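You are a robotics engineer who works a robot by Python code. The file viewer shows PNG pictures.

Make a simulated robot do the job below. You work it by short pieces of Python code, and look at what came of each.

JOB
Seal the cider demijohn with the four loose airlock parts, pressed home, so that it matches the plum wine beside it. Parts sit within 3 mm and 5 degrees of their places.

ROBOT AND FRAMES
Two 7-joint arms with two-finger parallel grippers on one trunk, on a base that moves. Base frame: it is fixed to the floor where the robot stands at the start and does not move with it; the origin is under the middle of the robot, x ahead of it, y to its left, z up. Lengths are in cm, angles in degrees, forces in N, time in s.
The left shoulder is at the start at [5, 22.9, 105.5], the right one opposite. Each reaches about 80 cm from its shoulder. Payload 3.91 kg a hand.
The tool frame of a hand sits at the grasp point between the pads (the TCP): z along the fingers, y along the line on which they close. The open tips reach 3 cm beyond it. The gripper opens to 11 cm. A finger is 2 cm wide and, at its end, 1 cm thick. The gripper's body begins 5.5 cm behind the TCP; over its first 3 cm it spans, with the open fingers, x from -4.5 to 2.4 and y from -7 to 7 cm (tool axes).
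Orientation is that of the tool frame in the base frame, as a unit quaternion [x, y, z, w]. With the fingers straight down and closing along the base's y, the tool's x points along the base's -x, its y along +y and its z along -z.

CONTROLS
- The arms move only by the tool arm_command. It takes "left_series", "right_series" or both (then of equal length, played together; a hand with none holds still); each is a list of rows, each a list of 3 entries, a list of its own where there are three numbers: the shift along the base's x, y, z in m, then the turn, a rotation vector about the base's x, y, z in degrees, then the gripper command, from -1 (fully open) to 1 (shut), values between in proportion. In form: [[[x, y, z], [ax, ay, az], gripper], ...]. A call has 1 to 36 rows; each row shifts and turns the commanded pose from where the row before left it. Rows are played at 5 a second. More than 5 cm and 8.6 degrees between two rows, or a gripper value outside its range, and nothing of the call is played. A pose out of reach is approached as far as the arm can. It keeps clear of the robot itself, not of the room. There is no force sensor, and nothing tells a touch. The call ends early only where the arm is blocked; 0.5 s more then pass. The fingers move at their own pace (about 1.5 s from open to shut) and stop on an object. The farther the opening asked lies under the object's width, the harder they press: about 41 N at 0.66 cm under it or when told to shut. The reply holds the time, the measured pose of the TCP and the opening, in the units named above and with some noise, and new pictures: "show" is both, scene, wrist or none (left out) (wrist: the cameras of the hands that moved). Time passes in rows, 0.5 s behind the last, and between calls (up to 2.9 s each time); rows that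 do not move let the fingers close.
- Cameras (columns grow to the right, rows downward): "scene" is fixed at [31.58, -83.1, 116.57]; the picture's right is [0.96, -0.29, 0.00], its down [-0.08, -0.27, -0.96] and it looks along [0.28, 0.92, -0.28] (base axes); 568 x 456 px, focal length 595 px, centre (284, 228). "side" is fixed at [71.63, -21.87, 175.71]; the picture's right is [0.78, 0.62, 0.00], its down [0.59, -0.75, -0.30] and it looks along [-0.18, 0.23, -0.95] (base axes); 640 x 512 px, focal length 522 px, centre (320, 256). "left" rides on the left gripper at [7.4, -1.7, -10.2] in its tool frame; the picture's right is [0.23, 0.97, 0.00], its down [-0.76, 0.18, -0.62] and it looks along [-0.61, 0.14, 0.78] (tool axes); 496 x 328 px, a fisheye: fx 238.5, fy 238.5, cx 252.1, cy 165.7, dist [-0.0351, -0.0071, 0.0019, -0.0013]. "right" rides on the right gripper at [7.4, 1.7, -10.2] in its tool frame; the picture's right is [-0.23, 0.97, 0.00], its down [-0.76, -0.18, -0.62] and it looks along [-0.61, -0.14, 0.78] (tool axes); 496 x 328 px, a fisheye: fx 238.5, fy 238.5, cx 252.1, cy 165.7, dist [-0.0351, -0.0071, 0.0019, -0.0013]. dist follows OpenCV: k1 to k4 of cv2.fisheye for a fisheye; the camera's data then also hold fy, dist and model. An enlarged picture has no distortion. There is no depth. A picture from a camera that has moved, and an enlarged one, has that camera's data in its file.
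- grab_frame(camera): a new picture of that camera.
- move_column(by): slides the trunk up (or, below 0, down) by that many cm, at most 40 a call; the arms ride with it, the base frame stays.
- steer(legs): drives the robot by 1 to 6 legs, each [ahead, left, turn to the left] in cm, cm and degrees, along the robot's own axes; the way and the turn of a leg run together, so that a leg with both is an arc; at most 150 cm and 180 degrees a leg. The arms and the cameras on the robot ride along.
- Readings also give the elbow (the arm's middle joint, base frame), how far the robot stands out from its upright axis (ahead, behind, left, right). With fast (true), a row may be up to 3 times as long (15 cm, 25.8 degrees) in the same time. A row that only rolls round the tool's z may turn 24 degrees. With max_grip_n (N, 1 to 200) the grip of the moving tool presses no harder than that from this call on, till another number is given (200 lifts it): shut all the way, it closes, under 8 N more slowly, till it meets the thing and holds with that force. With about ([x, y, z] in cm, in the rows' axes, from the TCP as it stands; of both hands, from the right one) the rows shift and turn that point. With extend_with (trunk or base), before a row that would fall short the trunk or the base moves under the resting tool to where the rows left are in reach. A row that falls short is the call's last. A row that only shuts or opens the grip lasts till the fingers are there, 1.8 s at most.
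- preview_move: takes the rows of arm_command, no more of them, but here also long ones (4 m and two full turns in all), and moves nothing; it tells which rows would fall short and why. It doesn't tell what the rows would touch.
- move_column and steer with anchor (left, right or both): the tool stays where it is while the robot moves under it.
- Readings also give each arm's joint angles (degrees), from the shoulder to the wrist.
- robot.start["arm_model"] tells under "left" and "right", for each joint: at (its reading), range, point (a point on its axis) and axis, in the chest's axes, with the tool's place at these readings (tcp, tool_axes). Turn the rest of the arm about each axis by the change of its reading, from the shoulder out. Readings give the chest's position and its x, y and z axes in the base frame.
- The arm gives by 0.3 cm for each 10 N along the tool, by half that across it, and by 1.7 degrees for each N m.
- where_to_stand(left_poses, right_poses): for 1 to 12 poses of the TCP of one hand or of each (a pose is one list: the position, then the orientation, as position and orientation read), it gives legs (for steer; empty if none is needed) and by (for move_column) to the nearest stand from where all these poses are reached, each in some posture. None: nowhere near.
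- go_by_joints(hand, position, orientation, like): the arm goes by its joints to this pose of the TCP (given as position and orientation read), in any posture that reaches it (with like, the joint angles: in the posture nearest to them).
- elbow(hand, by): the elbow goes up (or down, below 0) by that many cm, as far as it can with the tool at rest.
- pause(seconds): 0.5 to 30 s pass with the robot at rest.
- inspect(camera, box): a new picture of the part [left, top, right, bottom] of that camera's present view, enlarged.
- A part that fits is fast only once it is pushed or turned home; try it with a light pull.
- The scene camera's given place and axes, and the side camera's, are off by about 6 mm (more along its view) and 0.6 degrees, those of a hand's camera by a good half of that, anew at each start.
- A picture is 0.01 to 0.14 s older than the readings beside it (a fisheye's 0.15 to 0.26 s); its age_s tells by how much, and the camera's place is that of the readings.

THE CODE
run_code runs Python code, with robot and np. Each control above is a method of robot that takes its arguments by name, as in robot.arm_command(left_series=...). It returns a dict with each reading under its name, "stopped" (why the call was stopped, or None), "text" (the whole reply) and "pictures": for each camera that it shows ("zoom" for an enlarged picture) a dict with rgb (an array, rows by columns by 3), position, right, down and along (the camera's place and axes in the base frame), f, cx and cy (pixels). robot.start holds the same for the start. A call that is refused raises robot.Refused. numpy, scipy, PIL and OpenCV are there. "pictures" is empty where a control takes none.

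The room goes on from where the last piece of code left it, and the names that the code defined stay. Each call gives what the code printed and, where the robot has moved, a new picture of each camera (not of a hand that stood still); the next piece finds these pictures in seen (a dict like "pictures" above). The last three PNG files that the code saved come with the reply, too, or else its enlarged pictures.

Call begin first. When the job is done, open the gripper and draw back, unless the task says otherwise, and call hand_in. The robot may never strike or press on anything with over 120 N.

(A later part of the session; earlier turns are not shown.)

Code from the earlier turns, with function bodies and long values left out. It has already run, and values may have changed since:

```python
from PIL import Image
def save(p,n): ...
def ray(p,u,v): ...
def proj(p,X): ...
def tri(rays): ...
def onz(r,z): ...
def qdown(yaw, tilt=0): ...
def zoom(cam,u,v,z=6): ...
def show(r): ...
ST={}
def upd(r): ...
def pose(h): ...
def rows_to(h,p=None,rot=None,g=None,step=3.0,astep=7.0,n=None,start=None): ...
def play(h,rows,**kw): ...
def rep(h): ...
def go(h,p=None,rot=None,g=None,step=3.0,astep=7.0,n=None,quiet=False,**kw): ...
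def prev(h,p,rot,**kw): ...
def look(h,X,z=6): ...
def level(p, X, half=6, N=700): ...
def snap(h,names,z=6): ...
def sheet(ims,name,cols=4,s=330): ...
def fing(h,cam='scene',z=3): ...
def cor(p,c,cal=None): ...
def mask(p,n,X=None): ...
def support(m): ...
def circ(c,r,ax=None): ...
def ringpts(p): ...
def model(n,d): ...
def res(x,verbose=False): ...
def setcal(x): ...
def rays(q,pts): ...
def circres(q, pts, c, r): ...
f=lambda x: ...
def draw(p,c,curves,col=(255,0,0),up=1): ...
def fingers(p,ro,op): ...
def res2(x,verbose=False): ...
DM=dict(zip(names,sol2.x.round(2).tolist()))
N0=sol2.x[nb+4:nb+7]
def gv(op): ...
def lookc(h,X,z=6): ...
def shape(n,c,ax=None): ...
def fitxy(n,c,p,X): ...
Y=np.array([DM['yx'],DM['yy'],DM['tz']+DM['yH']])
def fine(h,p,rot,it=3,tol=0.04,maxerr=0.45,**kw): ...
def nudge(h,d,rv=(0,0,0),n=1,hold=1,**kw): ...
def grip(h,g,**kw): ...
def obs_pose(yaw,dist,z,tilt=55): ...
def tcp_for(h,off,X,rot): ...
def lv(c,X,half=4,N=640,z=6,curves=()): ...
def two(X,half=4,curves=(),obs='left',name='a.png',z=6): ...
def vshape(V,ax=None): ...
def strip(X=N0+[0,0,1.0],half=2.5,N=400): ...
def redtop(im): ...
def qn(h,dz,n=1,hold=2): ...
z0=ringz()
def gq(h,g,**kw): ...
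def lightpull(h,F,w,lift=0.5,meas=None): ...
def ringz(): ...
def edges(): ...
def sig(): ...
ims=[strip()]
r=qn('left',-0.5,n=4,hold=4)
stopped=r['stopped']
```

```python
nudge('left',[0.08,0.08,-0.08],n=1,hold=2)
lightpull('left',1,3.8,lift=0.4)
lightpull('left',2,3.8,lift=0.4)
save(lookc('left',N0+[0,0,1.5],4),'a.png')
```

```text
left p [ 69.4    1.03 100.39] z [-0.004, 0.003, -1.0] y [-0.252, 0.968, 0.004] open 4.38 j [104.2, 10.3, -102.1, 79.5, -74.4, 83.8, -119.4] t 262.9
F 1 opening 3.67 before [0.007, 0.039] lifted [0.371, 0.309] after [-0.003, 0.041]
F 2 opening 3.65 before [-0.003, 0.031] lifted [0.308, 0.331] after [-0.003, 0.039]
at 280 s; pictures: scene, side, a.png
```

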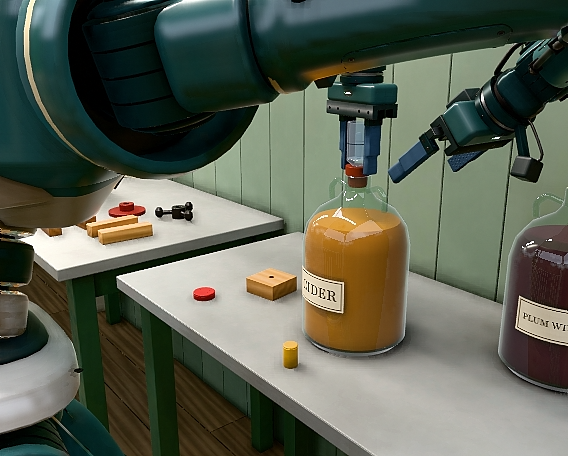

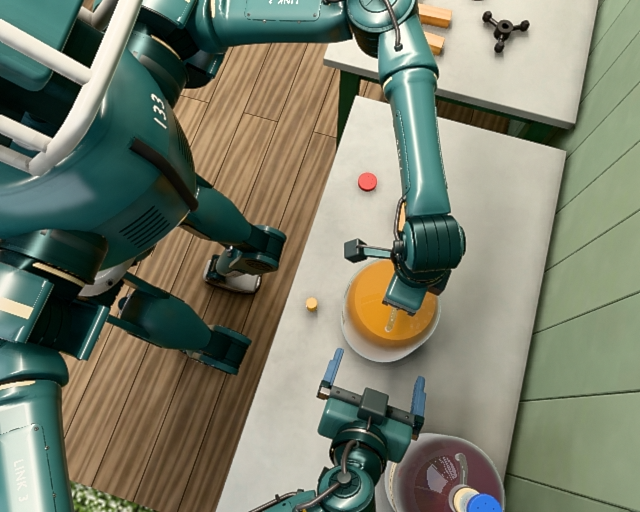

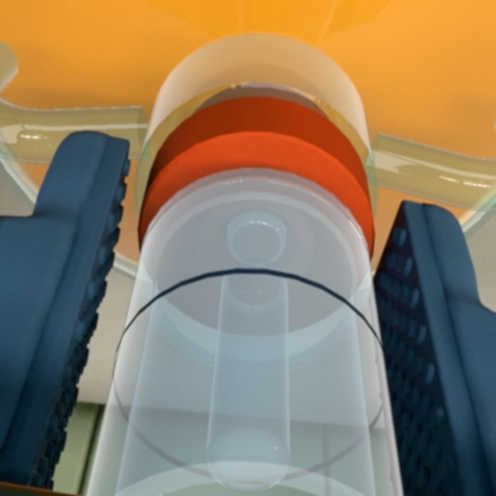

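```python
gq('left',1,max_grip_n=40);qn('left',0,hold=3)
qn('left',-0.9,n=6,hold=4);qn('left',0.7,n=6,hold=2);gq('left',gv(4.6));qn('left',0.2)
gq('left',gv(5.6));nudge('left',[0,0,10.5],n=10,hold=2)
print('ring z, bung z, bung centre',sig(),sig())
HOME={'scene':lookc('scene',N0+[0,0,3]),'side':None}
two(N0+[0,0,4],5,obs='right',z=4)
```

```text
left p [ 69.44   0.96 110.78] z [-0.006, -0.001, -1.0] y [-0.254, 0.967, 0.001] open 5.6 j [112.8, 9.0, -96.2, 73.1, -67.6, 94.4, -122.4] t 291.1
ring z, bung z, bung centre [0.007, 0.015, -0.004] [0.007, 0.015, -0.004]
scene right dir [ 0.91 -0.41  0.  ] px/cm 63.9
right right dir [ 0.96  0.28 -0.  ] px/cm 63.9
at 291 s; pictures: scene, left, side, a.png
```

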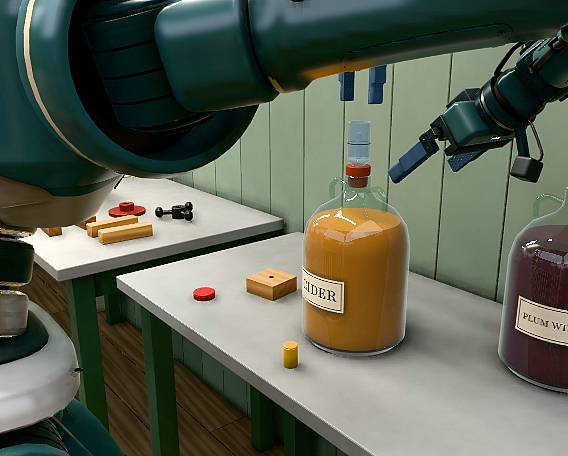

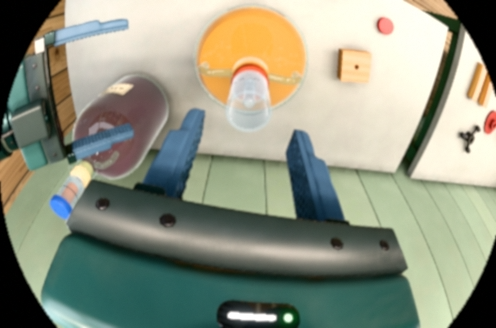

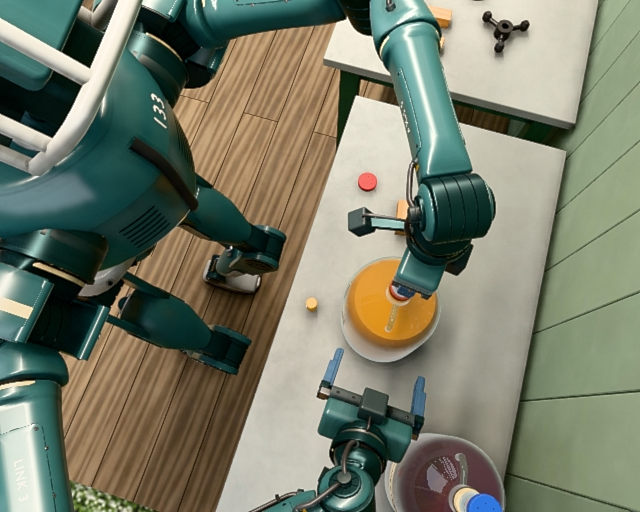

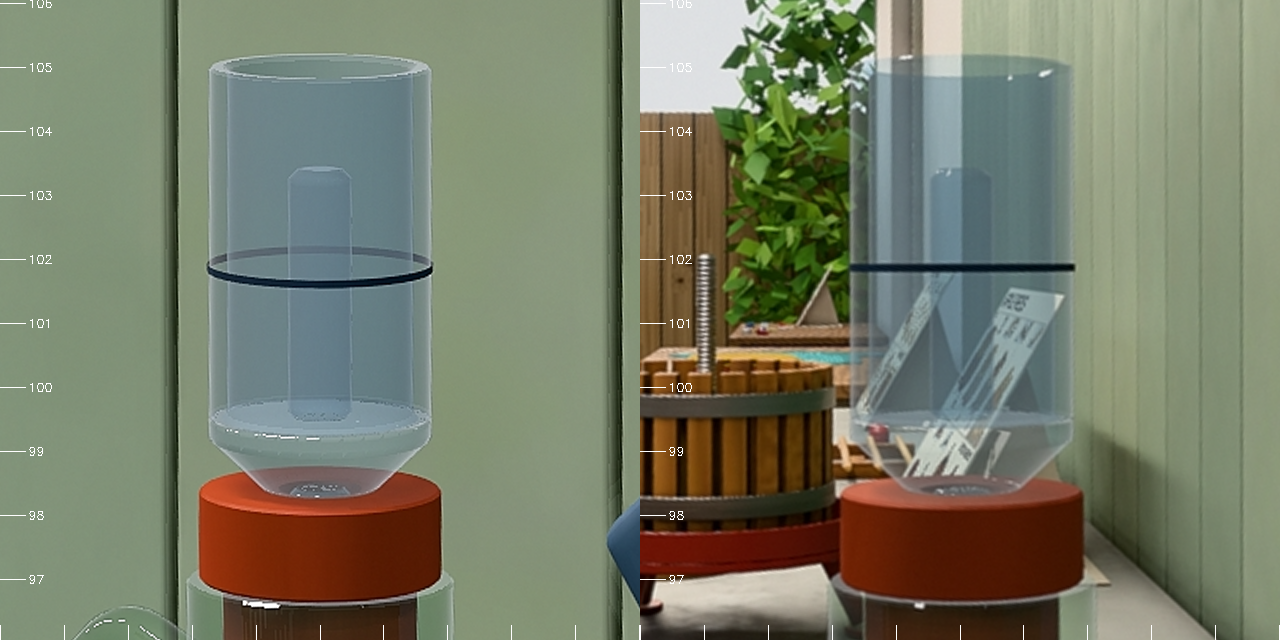

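```python
RY=qdown(27,0)
im=draw(robot.grab_frame(camera='scene')['pictures']['scene'],'scene',[circ([*N0[:2],z],8.3) for z in(74,80,86)],up=2)[300:760,520:900]
Image.fromarray(im).save('b.png')
go('left',[54.5,-6.2,111],RY,g=gv(5))
go('left',[55.2,-6.3,90],RY)
go('left',[Y[0],Y[1],82],RY,step=1.5)
upd(robot.pause(seconds=1))
p=lookc('left',Y,6);xy,e=fitxy('yellow','left',p,Y);print(Y,xy,e);a=draw(p,'left',shape('yellow',Y))
p=lookc('scene',Y+[0,0,2]);print(fitxy('yellow','scene',p,Y));b=draw(p,'scene',shape('yellow',Y)+fingers(*pose('left'),ST['left_opening']))
sheet([a,b],'a.png',2,560)
```

```text
left p [ 54.37  -6.11 111.17] z [0.008, 0.002, -1.0] y [-0.457, 0.89, -0.002] open 4.98 j [121.8, 14.3, -92.2, 107.6, -59.3, 86.4, -82.0] t 292.8
left p [55.01 -6.23 90.04] z [-0.001, -0.002, -1.0] y [-0.455, 0.89, -0.001] open 4.98 j [102.0, 8.6, -112.7, 111.7, -85.9, 66.2, -74.2] t 294.9
left p [56.44 -5.79 81.9 ] z [-0.001, -0.002, -1.0] y [-0.455, 0.89, -0.001] open 4.98 j [93.2, 5.4, -120.5, 103.9, -94.2, 59.8, -75.2] t 296.6
[56.29 -5.76 73.49] [56.1  -5.81] 0.5497158030719448
(array([56.31, -5.77]), np.float64(0.32025197778857817))
at 298 s; pictures: scene, left, side, b.png, a.png
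```

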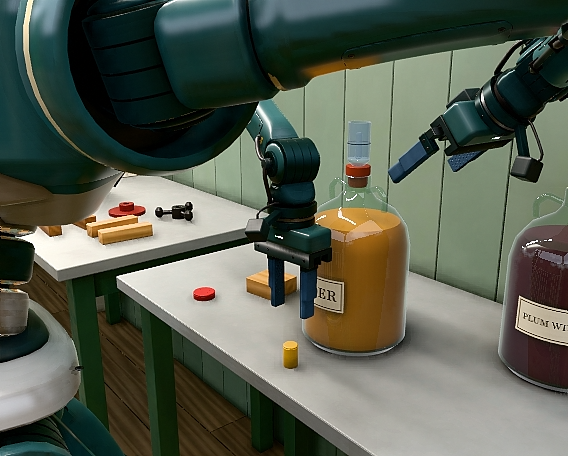

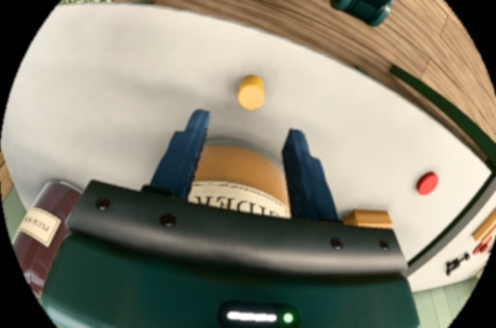

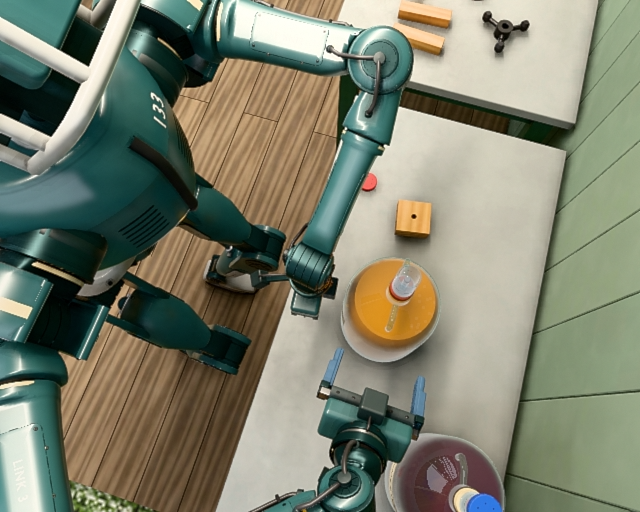

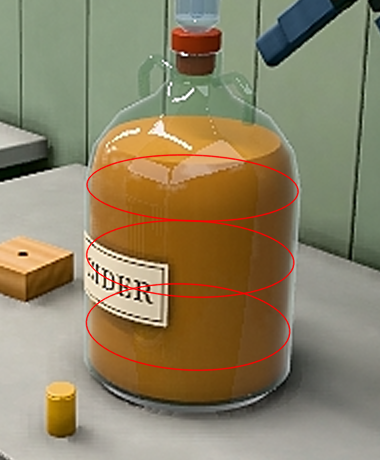

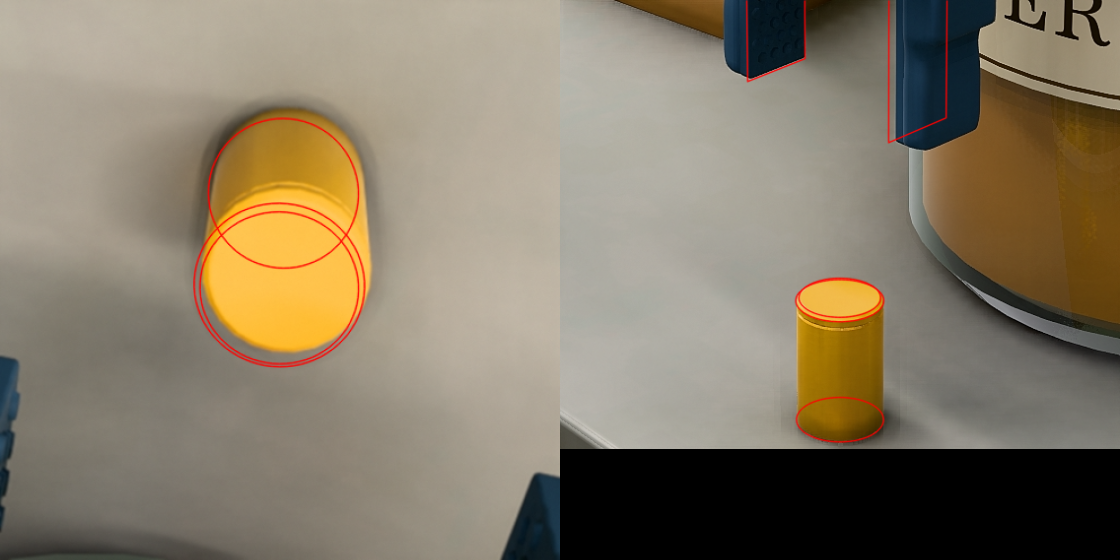

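```python
nudge('left',[-0.28,0.0,-4.6],n=5,hold=3)
upd(robot.pause(seconds=.6))
p=lookc('left',Y,6);xy,e=fitxy('yellow','left',p,Y);p1=pose('left')[0];print(xy,e,'rel',xy-p1[:2]);a=draw(p,'left',shape('yellow',Y))
if np.linalg.norm(xy-p1[:2])<0.4:
    nudge('left',[*(0.7*(xy-p1[:2])),75.87-p1[2]],n=3,hold=3)
b=lv('scene',Y,4)
sheet([a,b],'a.png',2,600)
```

```text
left p [56.09 -5.95 77.25] z [-0.001, -0.002, -1.0] y [-0.455, 0.89, -0.001] open 4.98 j [87.7, 3.6, -124.0, 99.9, -99.2, 56.7, -74.3] t 299.2
[56.07 -5.81] 0.5191460665965575 rel [-0.03  0.13]
left p [56.08 -5.78 76.  ] z [-0.001, -0.004, -1.0] y [-0.455, 0.89, -0.003] open 4.98 j [86.0, 3.3, -125.0, 98.4, -100.5, 55.8, -74.4] t 301.1
scene right dir [ 0.95 -0.3   0.  ] px/cm 79.9
at 301 s; pictures: scene, left, side, a.png
```

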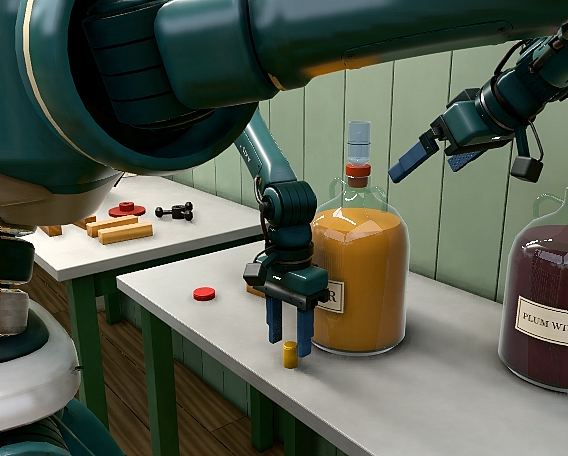

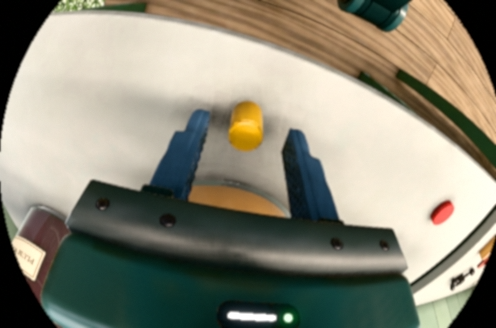

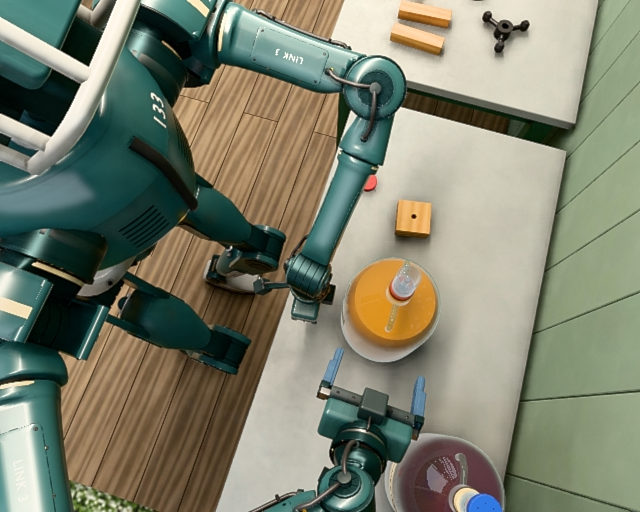

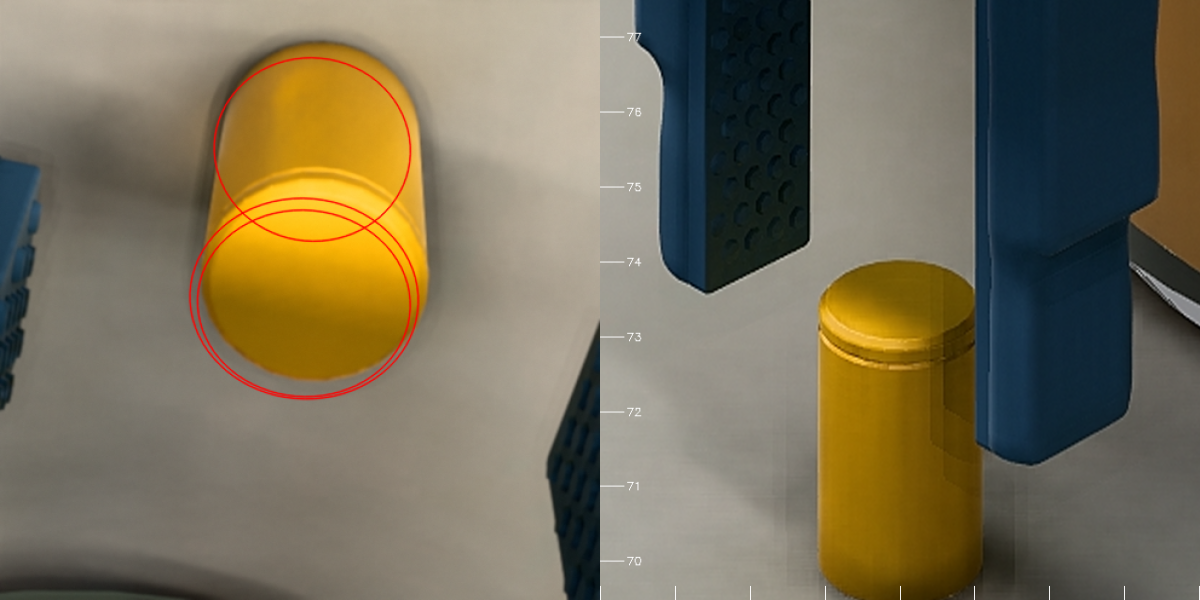

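```python
nudge('left',[0.03,0.0,-0.15],n=1,hold=2)
grip('left',gv(3.0));grip('left',1,max_grip_n=15);qn('left',0,hold=3);rep('left')
pg,rg=pose('left')
nudge('left',[0,0,3],n=4,hold=2)
a=lookc('left',Y+[0,0,3],5)['rgb'];b=lv('scene',Y+[0,0,2],4)
sheet([a,b],'a.png',2,600)
```

```text
left p [56.18 -5.78 75.79] z [-0.001, -0.004, -1.0] y [-0.455, 0.89, -0.003] open 4.98 j [85.8, 3.2, -125.1, 98.0, -100.5, 55.7, -74.6] t 301.8
left p [56.17 -5.78 75.78] z [-0.001, -0.004, -1.0] y [-0.455, 0.89, -0.003] open 2.96 j [85.8, 3.2, -125.1, 98.0, -100.5, 55.7, -74.6] t 303.0
left p [56.18 -5.78 75.79] z [-0.001, -0.004, -1.0] y [-0.455, 0.89, -0.003] open 2.13 j [85.8, 3.2, -125.1, 98.0, -100.5, 55.7, -74.6] t 304.4
left p [56.18 -5.78 75.79] z [-0.001, -0.004, -1.0] y [-0.455, 0.89, -0.003] open 2.13 j [85.8, 3.2, -125.1, 98.0, -100.5, 55.7, -74.6] t 305.3
left p [56.16 -5.72 78.87] z [0.0, -0.002, -1.0] y [-0.455, 0.89, -0.002] open 2.13 j [90.0, 4.4, -123.0, 101.8, -97.4, 57.5, -74.4] t 306.8
scene right dir [ 0.95 -0.3   0.  ] px/cm 79.9
at 307 s; pictures: scene, left, side, a.png
```

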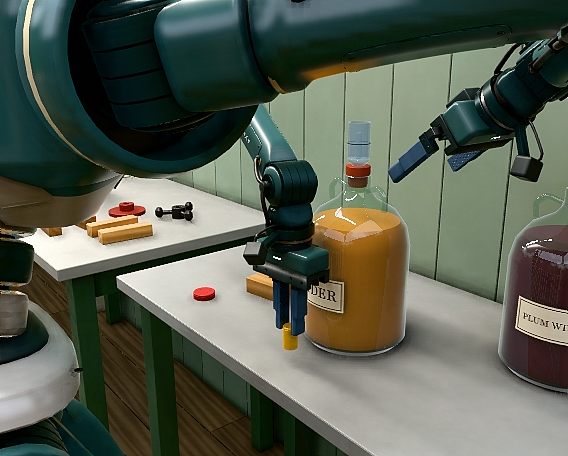

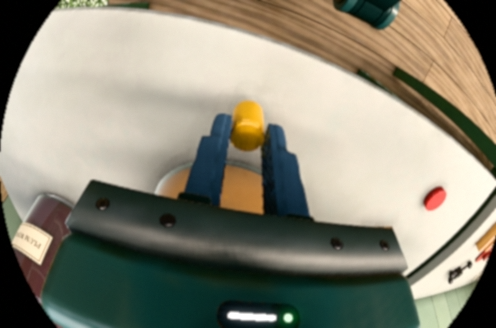

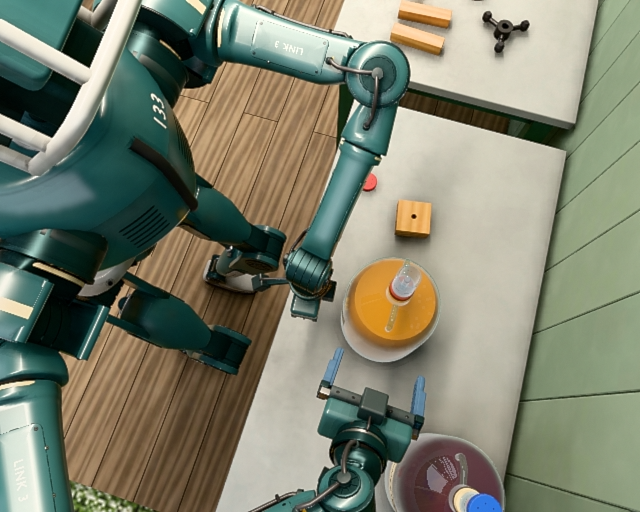

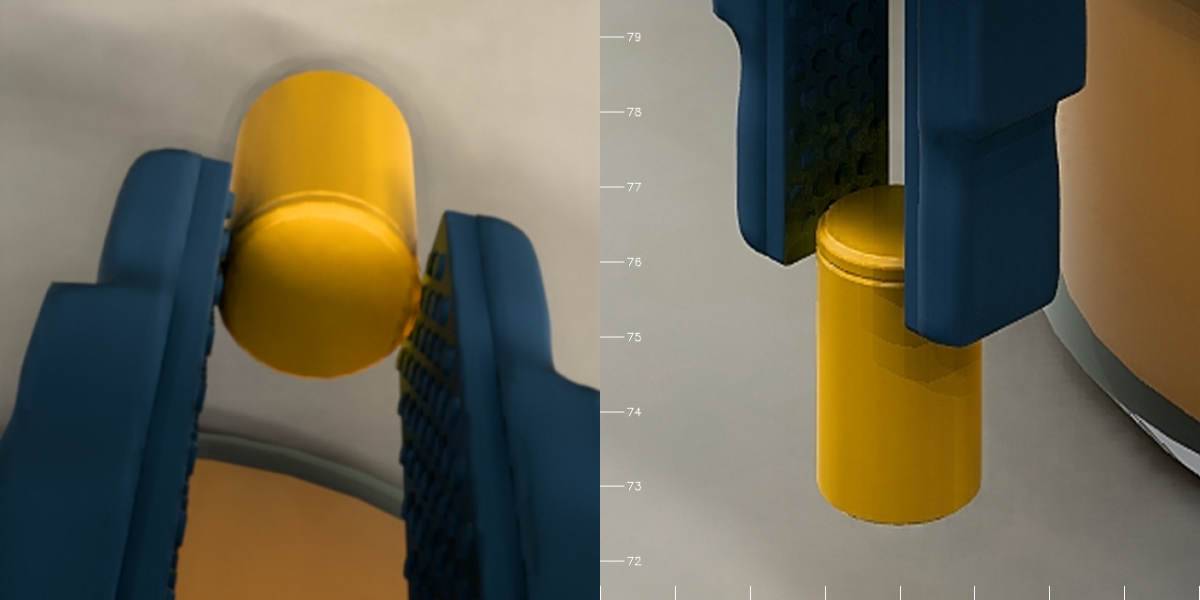

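```python
nudge('right',[0,0,4],n=3)
go('left',[55,-6.3,90],RY)
go('left',[55,-6.3,113],RY)
go('left',[N0[0],N0[1],113],qdown(20,0),step=2)
go('left',[N0[0],N0[1],111.4],qdown(20,0),step=.8)
upd(robot.pause(seconds=.6));rep('left')
two(N0+[0,0,9],3.5,obs='right')
```

```text
right p [ 74.38 -13.14 105.4 ] z [-0.255, 0.722, -0.643] y [-0.943, -0.334, -0.0] open 11.02 j [111.3, 54.4, -114.3, 97.2, -33.0, 54.2, 112.4] t 307.7
left p [55.05 -6.16 89.98] z [-0.006, 0.007, -1.0] y [-0.457, 0.89, 0.009] open 2.13 j [102.7, 8.1, -113.1, 111.7, -85.2, 66.3, -73.9] t 308.9
left p [ 55.02  -6.51 113.03] z [-0.001, -0.004, -1.0] y [-0.451, 0.892, -0.003] open 2.13 j [122.3, 13.4, -90.4, 104.1, -57.6, 89.1, -83.7] t 311.0
left p [ 69.18   0.98 113.03] z [0.001, 0.006, -1.0] y [-0.337, 0.941, 0.006] open 2.13 j [114.3, 8.7, -94.7, 71.6, -67.1, 96.8, -118.0] t 313.2
left p [ 69.4    0.98 111.22] z [0.0, -0.002, -1.0] y [-0.344, 0.939, -0.002] open 2.13 j [113.6, 9.1, -96.6, 73.0, -67.0, 94.1, -117.3] t 314.1
left p [ 69.39   0.97 111.25] z [0.001, -0.004, -1.0] y [-0.344, 0.939, -0.004] open 2.13 j [113.6, 9.1, -96.6, 73.0, -66.9, 94.1, -117.3] t 314.7
scene right dir [ 0.91 -0.41  0.  ] px/cm 91.3
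right right dir [ 0.96  0.28 -0.  ] px/cm 91.3
at 315 s; pictures: scene, right, left, side, a.png
```

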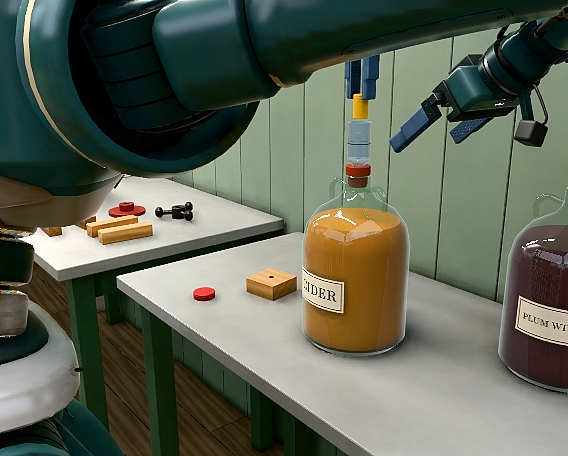

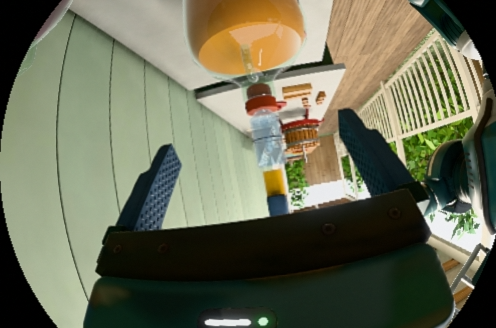

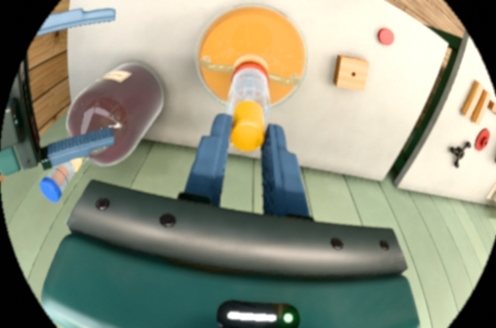

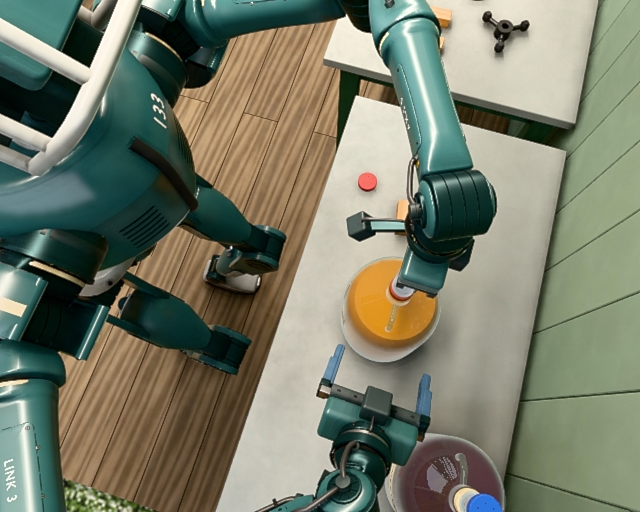

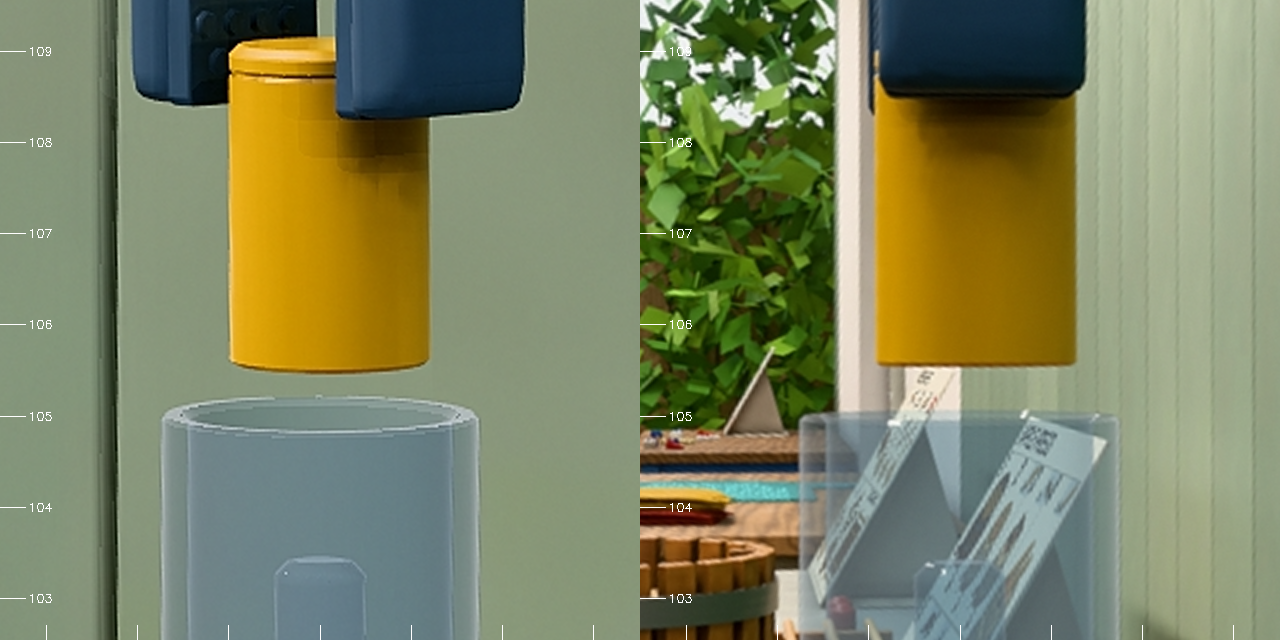

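```python
nudge('left',[-0.163,-0.107,-0.3],n=2,hold=1)
nudge('left',[0,0,-2.4],n=8,hold=3)
two(N0+[0,0,7],3.5,obs='right')
```

```text
left p [ 69.16   0.9  111.17] z [0.003, -0.004, -1.0] y [-0.344, 0.939, -0.004] open 2.13 j [113.4, 9.3, -96.6, 73.6, -67.1, 93.8, -116.8] t 315.4
left p [ 69.19   0.97 108.68] z [0.001, -0.004, -1.0] y [-0.344, 0.939, -0.004] open 2.13 j [111.3, 9.9, -97.7, 76.0, -68.7, 91.3, -115.7] t 317.7
scene right dir [ 0.91 -0.41  0.  ] px/cm 91.3
right right dir [ 0.96  0.28 -0.  ] px/cm 91.3
at 318 s; pictures: scene, left, side, a.png
```

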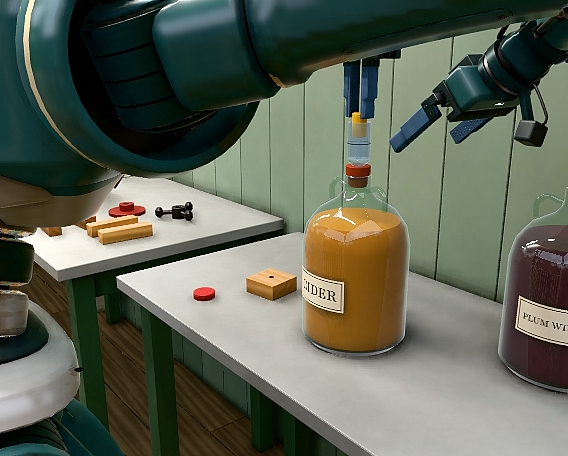

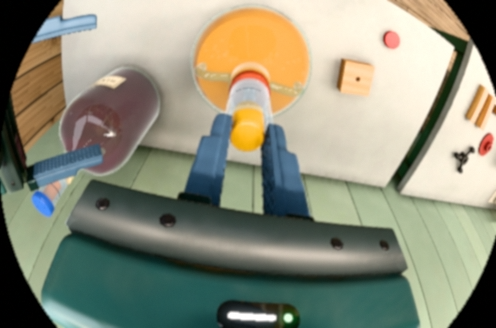

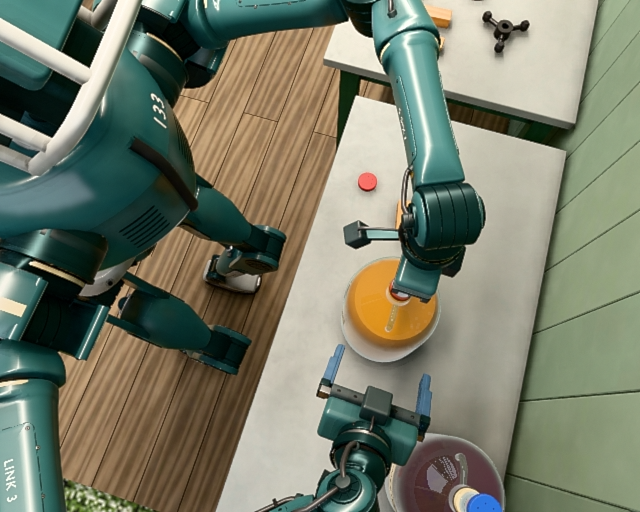

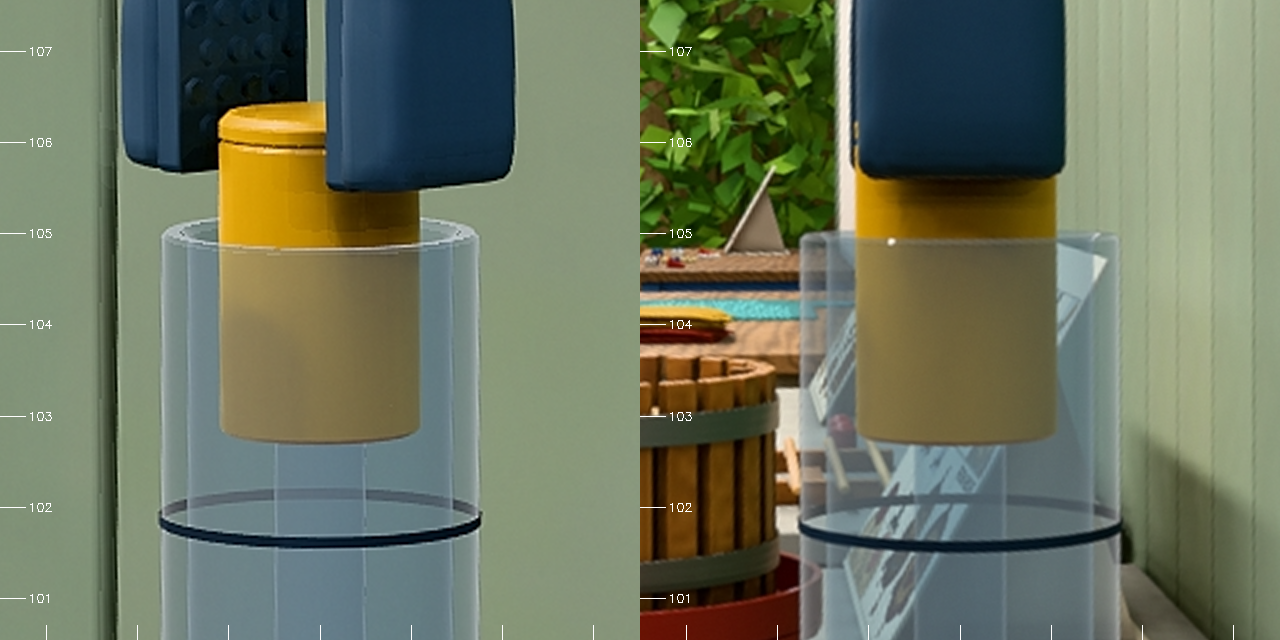

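```python
nudge('left',[0.02,0.03,-0.45],n=3,hold=3)
a=lv('right',N0+[0,0,6],3.5)
grip('left',gv(2.9));upd(robot.pause(seconds=1))
nudge('left',[0,0,2.5],n=3,hold=2)
Image.fromarray(a).save('b.png')
two(N0+[0,0,5],3.5,obs='right')
print('bung centre',edges(),(ringz()-z0).round(3).tolist())
```

```text
left p [ 69.09   0.91 108.19] z [0.001, -0.004, -1.0] y [-0.344, 0.939, -0.004] open 2.13 j [111.0, 10.0, -97.8, 76.3, -69.0, 91.0, -115.5] t 319.0
right right dir [ 0.96  0.28 -0.  ] px/cm 91.3
left p [ 69.1    0.91 108.2 ] z [0.001, -0.004, -1.0] y [-0.344, 0.939, -0.004] open 2.93 j [111.0, 10.0, -97.8, 76.3, -69.0, 91.0, -115.5] t 320.0
left p [ 69.14   0.91 110.67] z [0.003, -0.004, -1.0] y [-0.347, 0.938, -0.004] open 2.93 j [112.8, 9.5, -96.4, 74.2, -67.7, 93.7, -116.4] t 322.1
scene right dir [ 0.91 -0.41  0.  ] px/cm 91.3
right right dir [ 0.96  0.28 -0.  ] px/cm 91.3
bung centre -0.004 [0.007, 0.014]
at 322 s; pictures: scene, left, side, b.png, a.png
```

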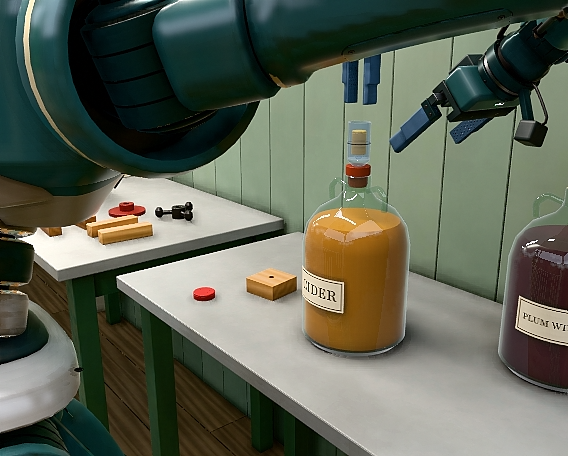

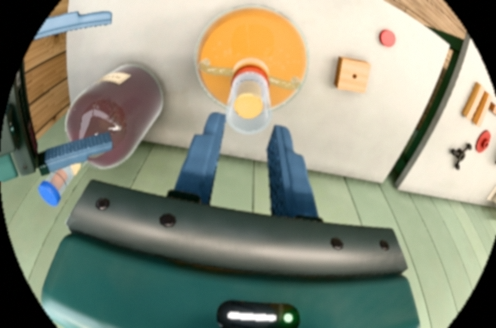

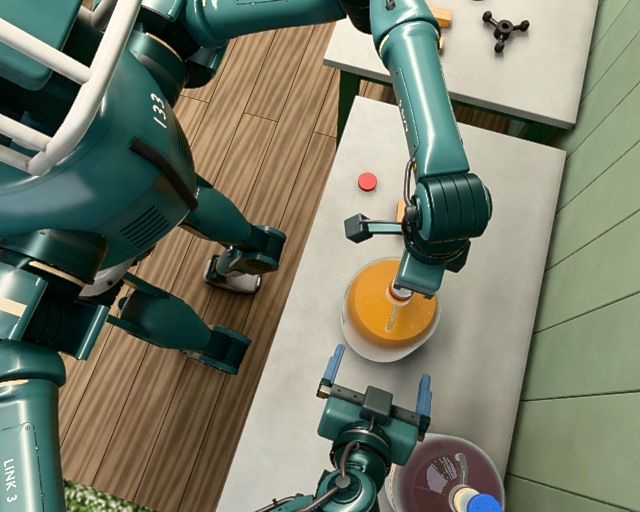

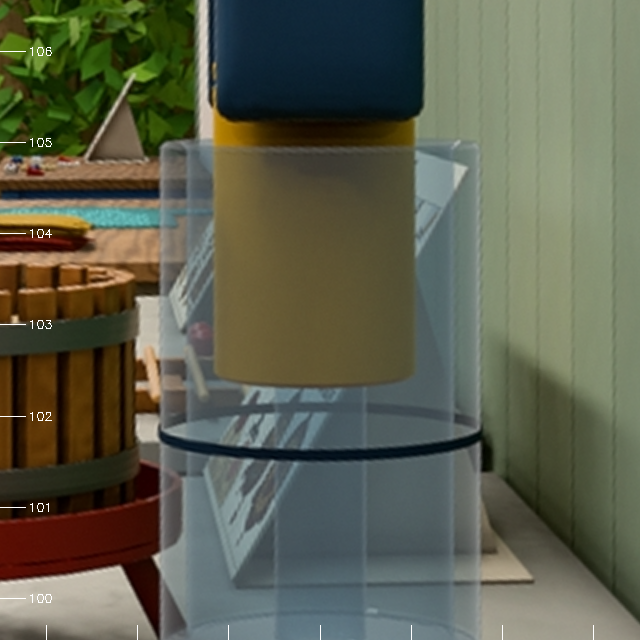

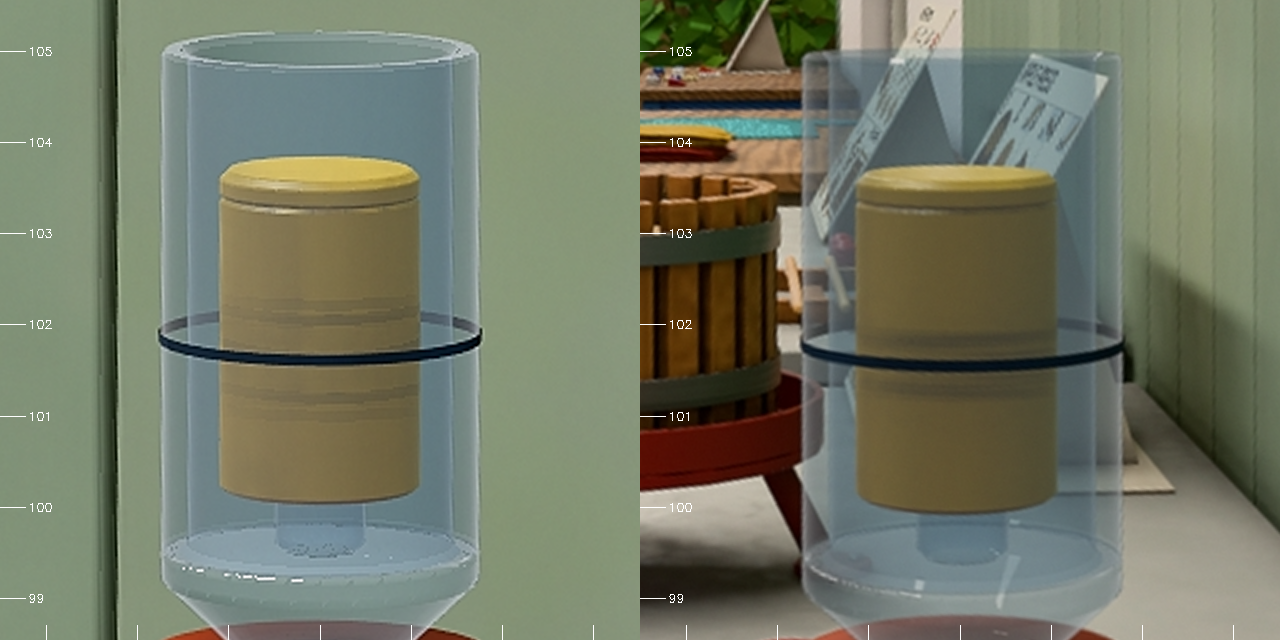

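```python
yt=pose('left')[1].as_matrix()[:,1]
nudge('left',np.array([2.0*yt[0]+0.05,2.0*yt[1],-2.1]),n=5,hold=3)
two(N0+[0,0,8],3.5,obs='right')
```

```text
left p [ 68.62   2.62 108.64] z [0.001, -0.004, -1.0] y [-0.347, 0.938, -0.004] open 2.93 j [111.1, 13.3, -97.4, 78.5, -69.4, 91.7, -116.5] t 323.8
scene right dir [ 0.91 -0.41  0.  ] px/cm 91.3
right right dir [ 0.96  0.28 -0.  ] px/cm 91.3
at 324 s; pictures: scene, left, side, a.png
```

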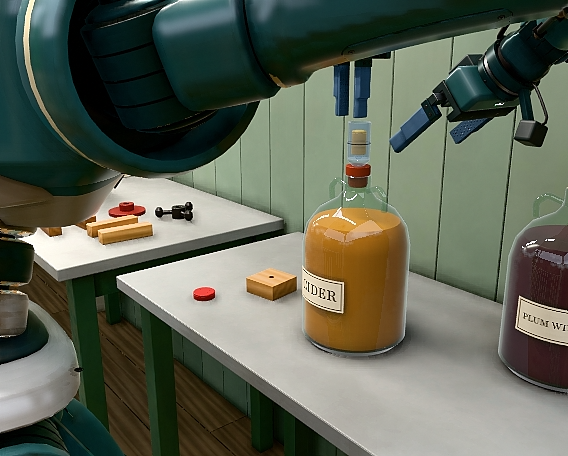

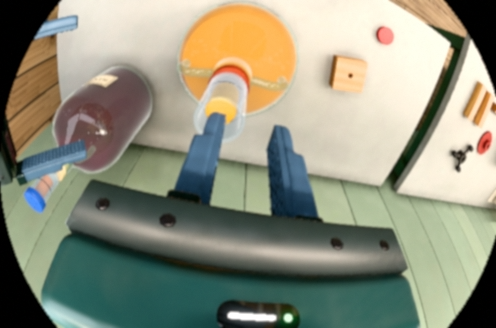

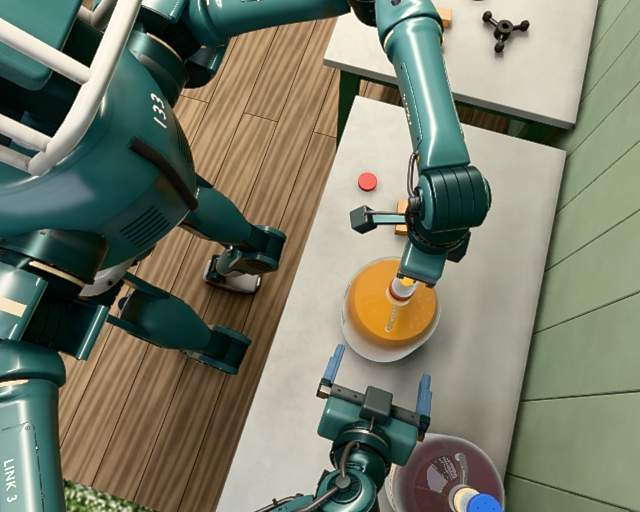

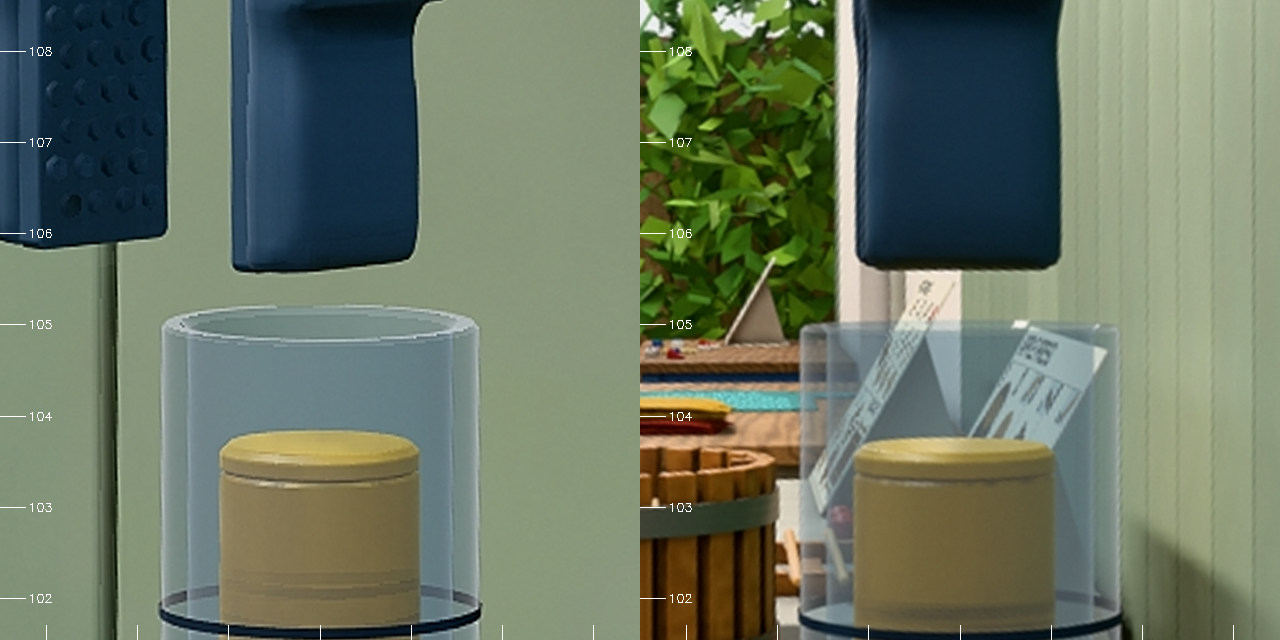

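```python
nudge('left',[-0.02,0.03,-1.7],n=6,hold=2)
a=lv('right',N0+[0,0,6],3.5)
nudge('left',[0,0,-0.62],n=5,hold=4)
b=lv('right',N0+[0,0,6],3.5)
Image.fromarray(np.hstack([a,b])).save('b.png')
nudge('left',[0,0,0.8],n=4,hold=1)
nudge('left',[0,0,4],n=5,hold=2)
two(N0+[0,0,5],3.5,obs='right')
print('bung centre',edges(),(ringz()-z0).round(3).tolist())
```

```text
left p [ 68.66   2.69 106.98] z [0.001, -0.004, -1.0] y [-0.347, 0.938, -0.004] open 2.93 j [109.6, 13.6, -98.1, 79.7, -70.6, 90.1, -115.9] t 325.6
right right dir [ 0.96  0.28 -0.  ] px/cm 91.3
left p [ 68.72   2.8  106.79] z [0.007, -0.005, -1.0] y [-0.347, 0.938, -0.007] open 2.9 j [109.3, 13.8, -98.2, 80.0, -70.9, 89.6, -115.7] t 327.5
right right dir [ 0.96  0.28 -0.  ] px/cm 91.3
left p [ 68.73   2.81 107.16] z [0.0, -0.002, -1.0] y [-0.344, 0.939, -0.002] open 2.93 j [109.7, 13.6, -97.9, 79.6, -70.6, 90.3, -115.9] t 328.6
left p [ 68.63   2.82 111.15] z [0.0, 0.0, -1.0] y [-0.344, 0.939, 0.0] open 2.93 j [113.8, 12.6, -96.8, 76.1, -67.1, 94.1, -117.7] t 330.1
scene right dir [ 0.91 -0.41  0.  ] px/cm 91.3
right right dir [ 0.96  0.28 -0.  ] px/cm 91.3
bung centre -0.004 [0.007, 0.015]
at 330 s; pictures: scene, left, side, b.png, a.png
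```

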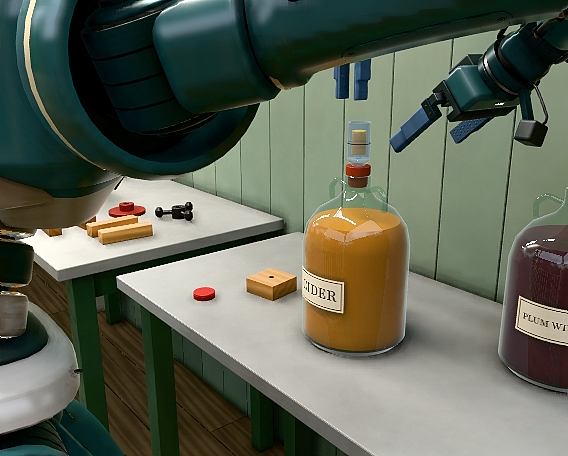

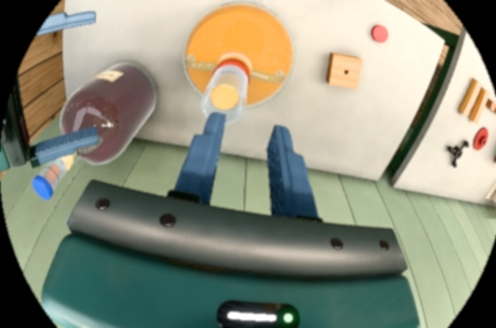

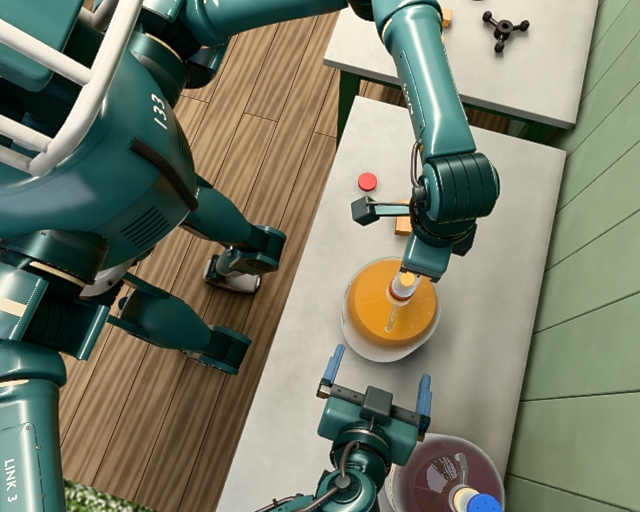

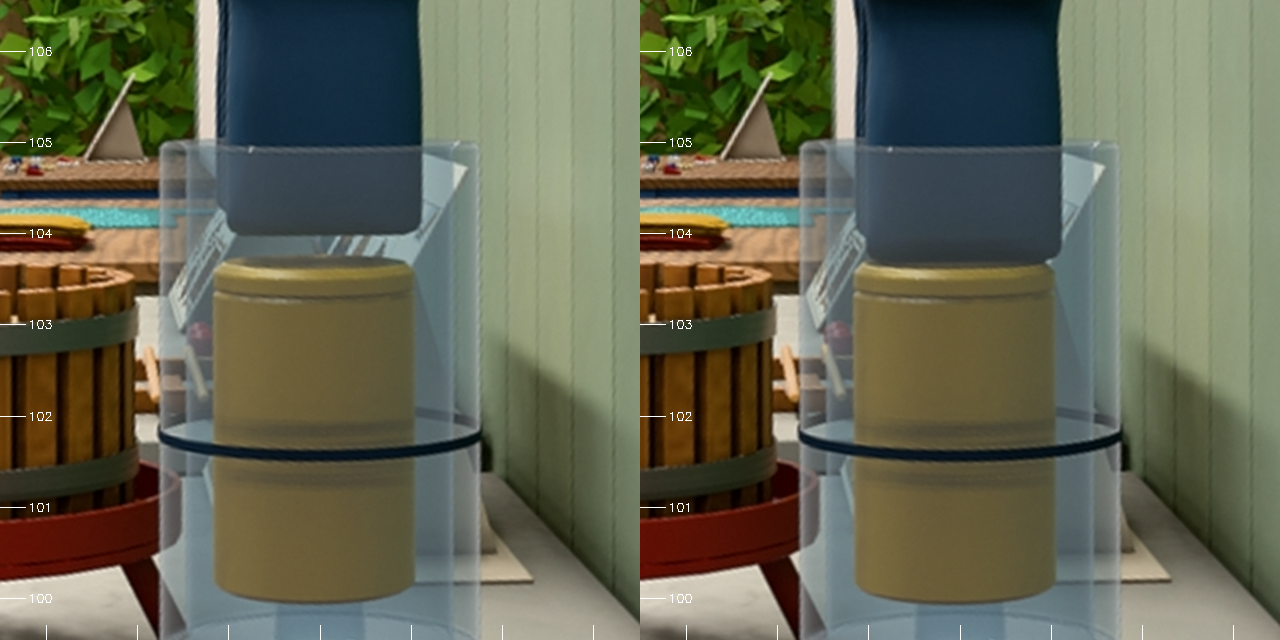

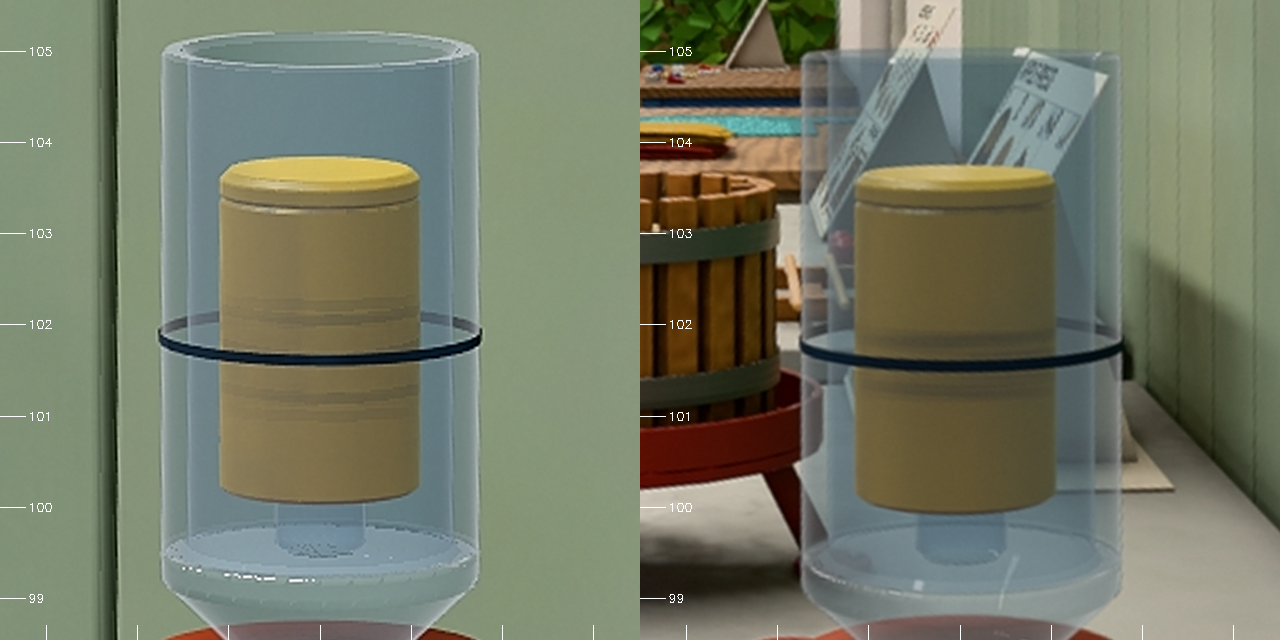

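```python
RC=qdown(20,0);DM['cH']=1.3;C=np.array([48.2,23.67,71.33])
nudge('left',[0,0,1.5],n=1,hold=0)
go('left',[52,20,112],RC,g=gv(6.6))
go('left',[*C[:2],84],RC)
go('left',[*C[:2],75.6],RC,step=1.5)
upd(robot.pause(seconds=1))
p=lookc('left',C,4);xy,e=fitxy('cap','left',p,C);p1=pose('left')[0];print(xy,e,'rel',xy-p1[:2]);a=draw(p,'left',shape('cap',C))
b=lv('scene',C,4,curves=shape('cap',C)[1:])
sheet([a,b],'a.png',2,600)
```

```text
left p [ 68.61   2.86 112.64] z [0.0, -0.002, -1.0] y [-0.344, 0.939, -0.002] open 2.93 j [114.9, 12.0, -95.9, 74.6, -66.3, 95.8, -118.2] t 330.7
left p [ 52.08  19.73 112.02] z [0.003, -0.004, -1.0] y [-0.344, 0.939, -0.004] open 6.61 j [119.7, 55.9, -95.8, 111.9, -67.4, 100.8, -123.3] t 332.8
left p [48.   23.88 83.99] z [0.0, -0.002, -1.0] y [-0.337, 0.941, -0.002] open 6.61 j [90.8, 66.2, -115.3, 118.9, -102.0, 68.4, -126.3] t 335.3
left p [48.16 23.66 75.47] z [-0.001, 0.006, -1.0] y [-0.347, 0.938, 0.006] open 6.61 j [80.8, 59.2, -119.6, 110.1, -110.1, 57.5, -122.5] t 337.0
[48.16 23.72] 1.6055868834121985 rel [-0.    0.06]
scene right dir [ 0.99 -0.15  0.  ] px/cm 79.9
at 338 s; pictures: scene, left, side, a.png
```

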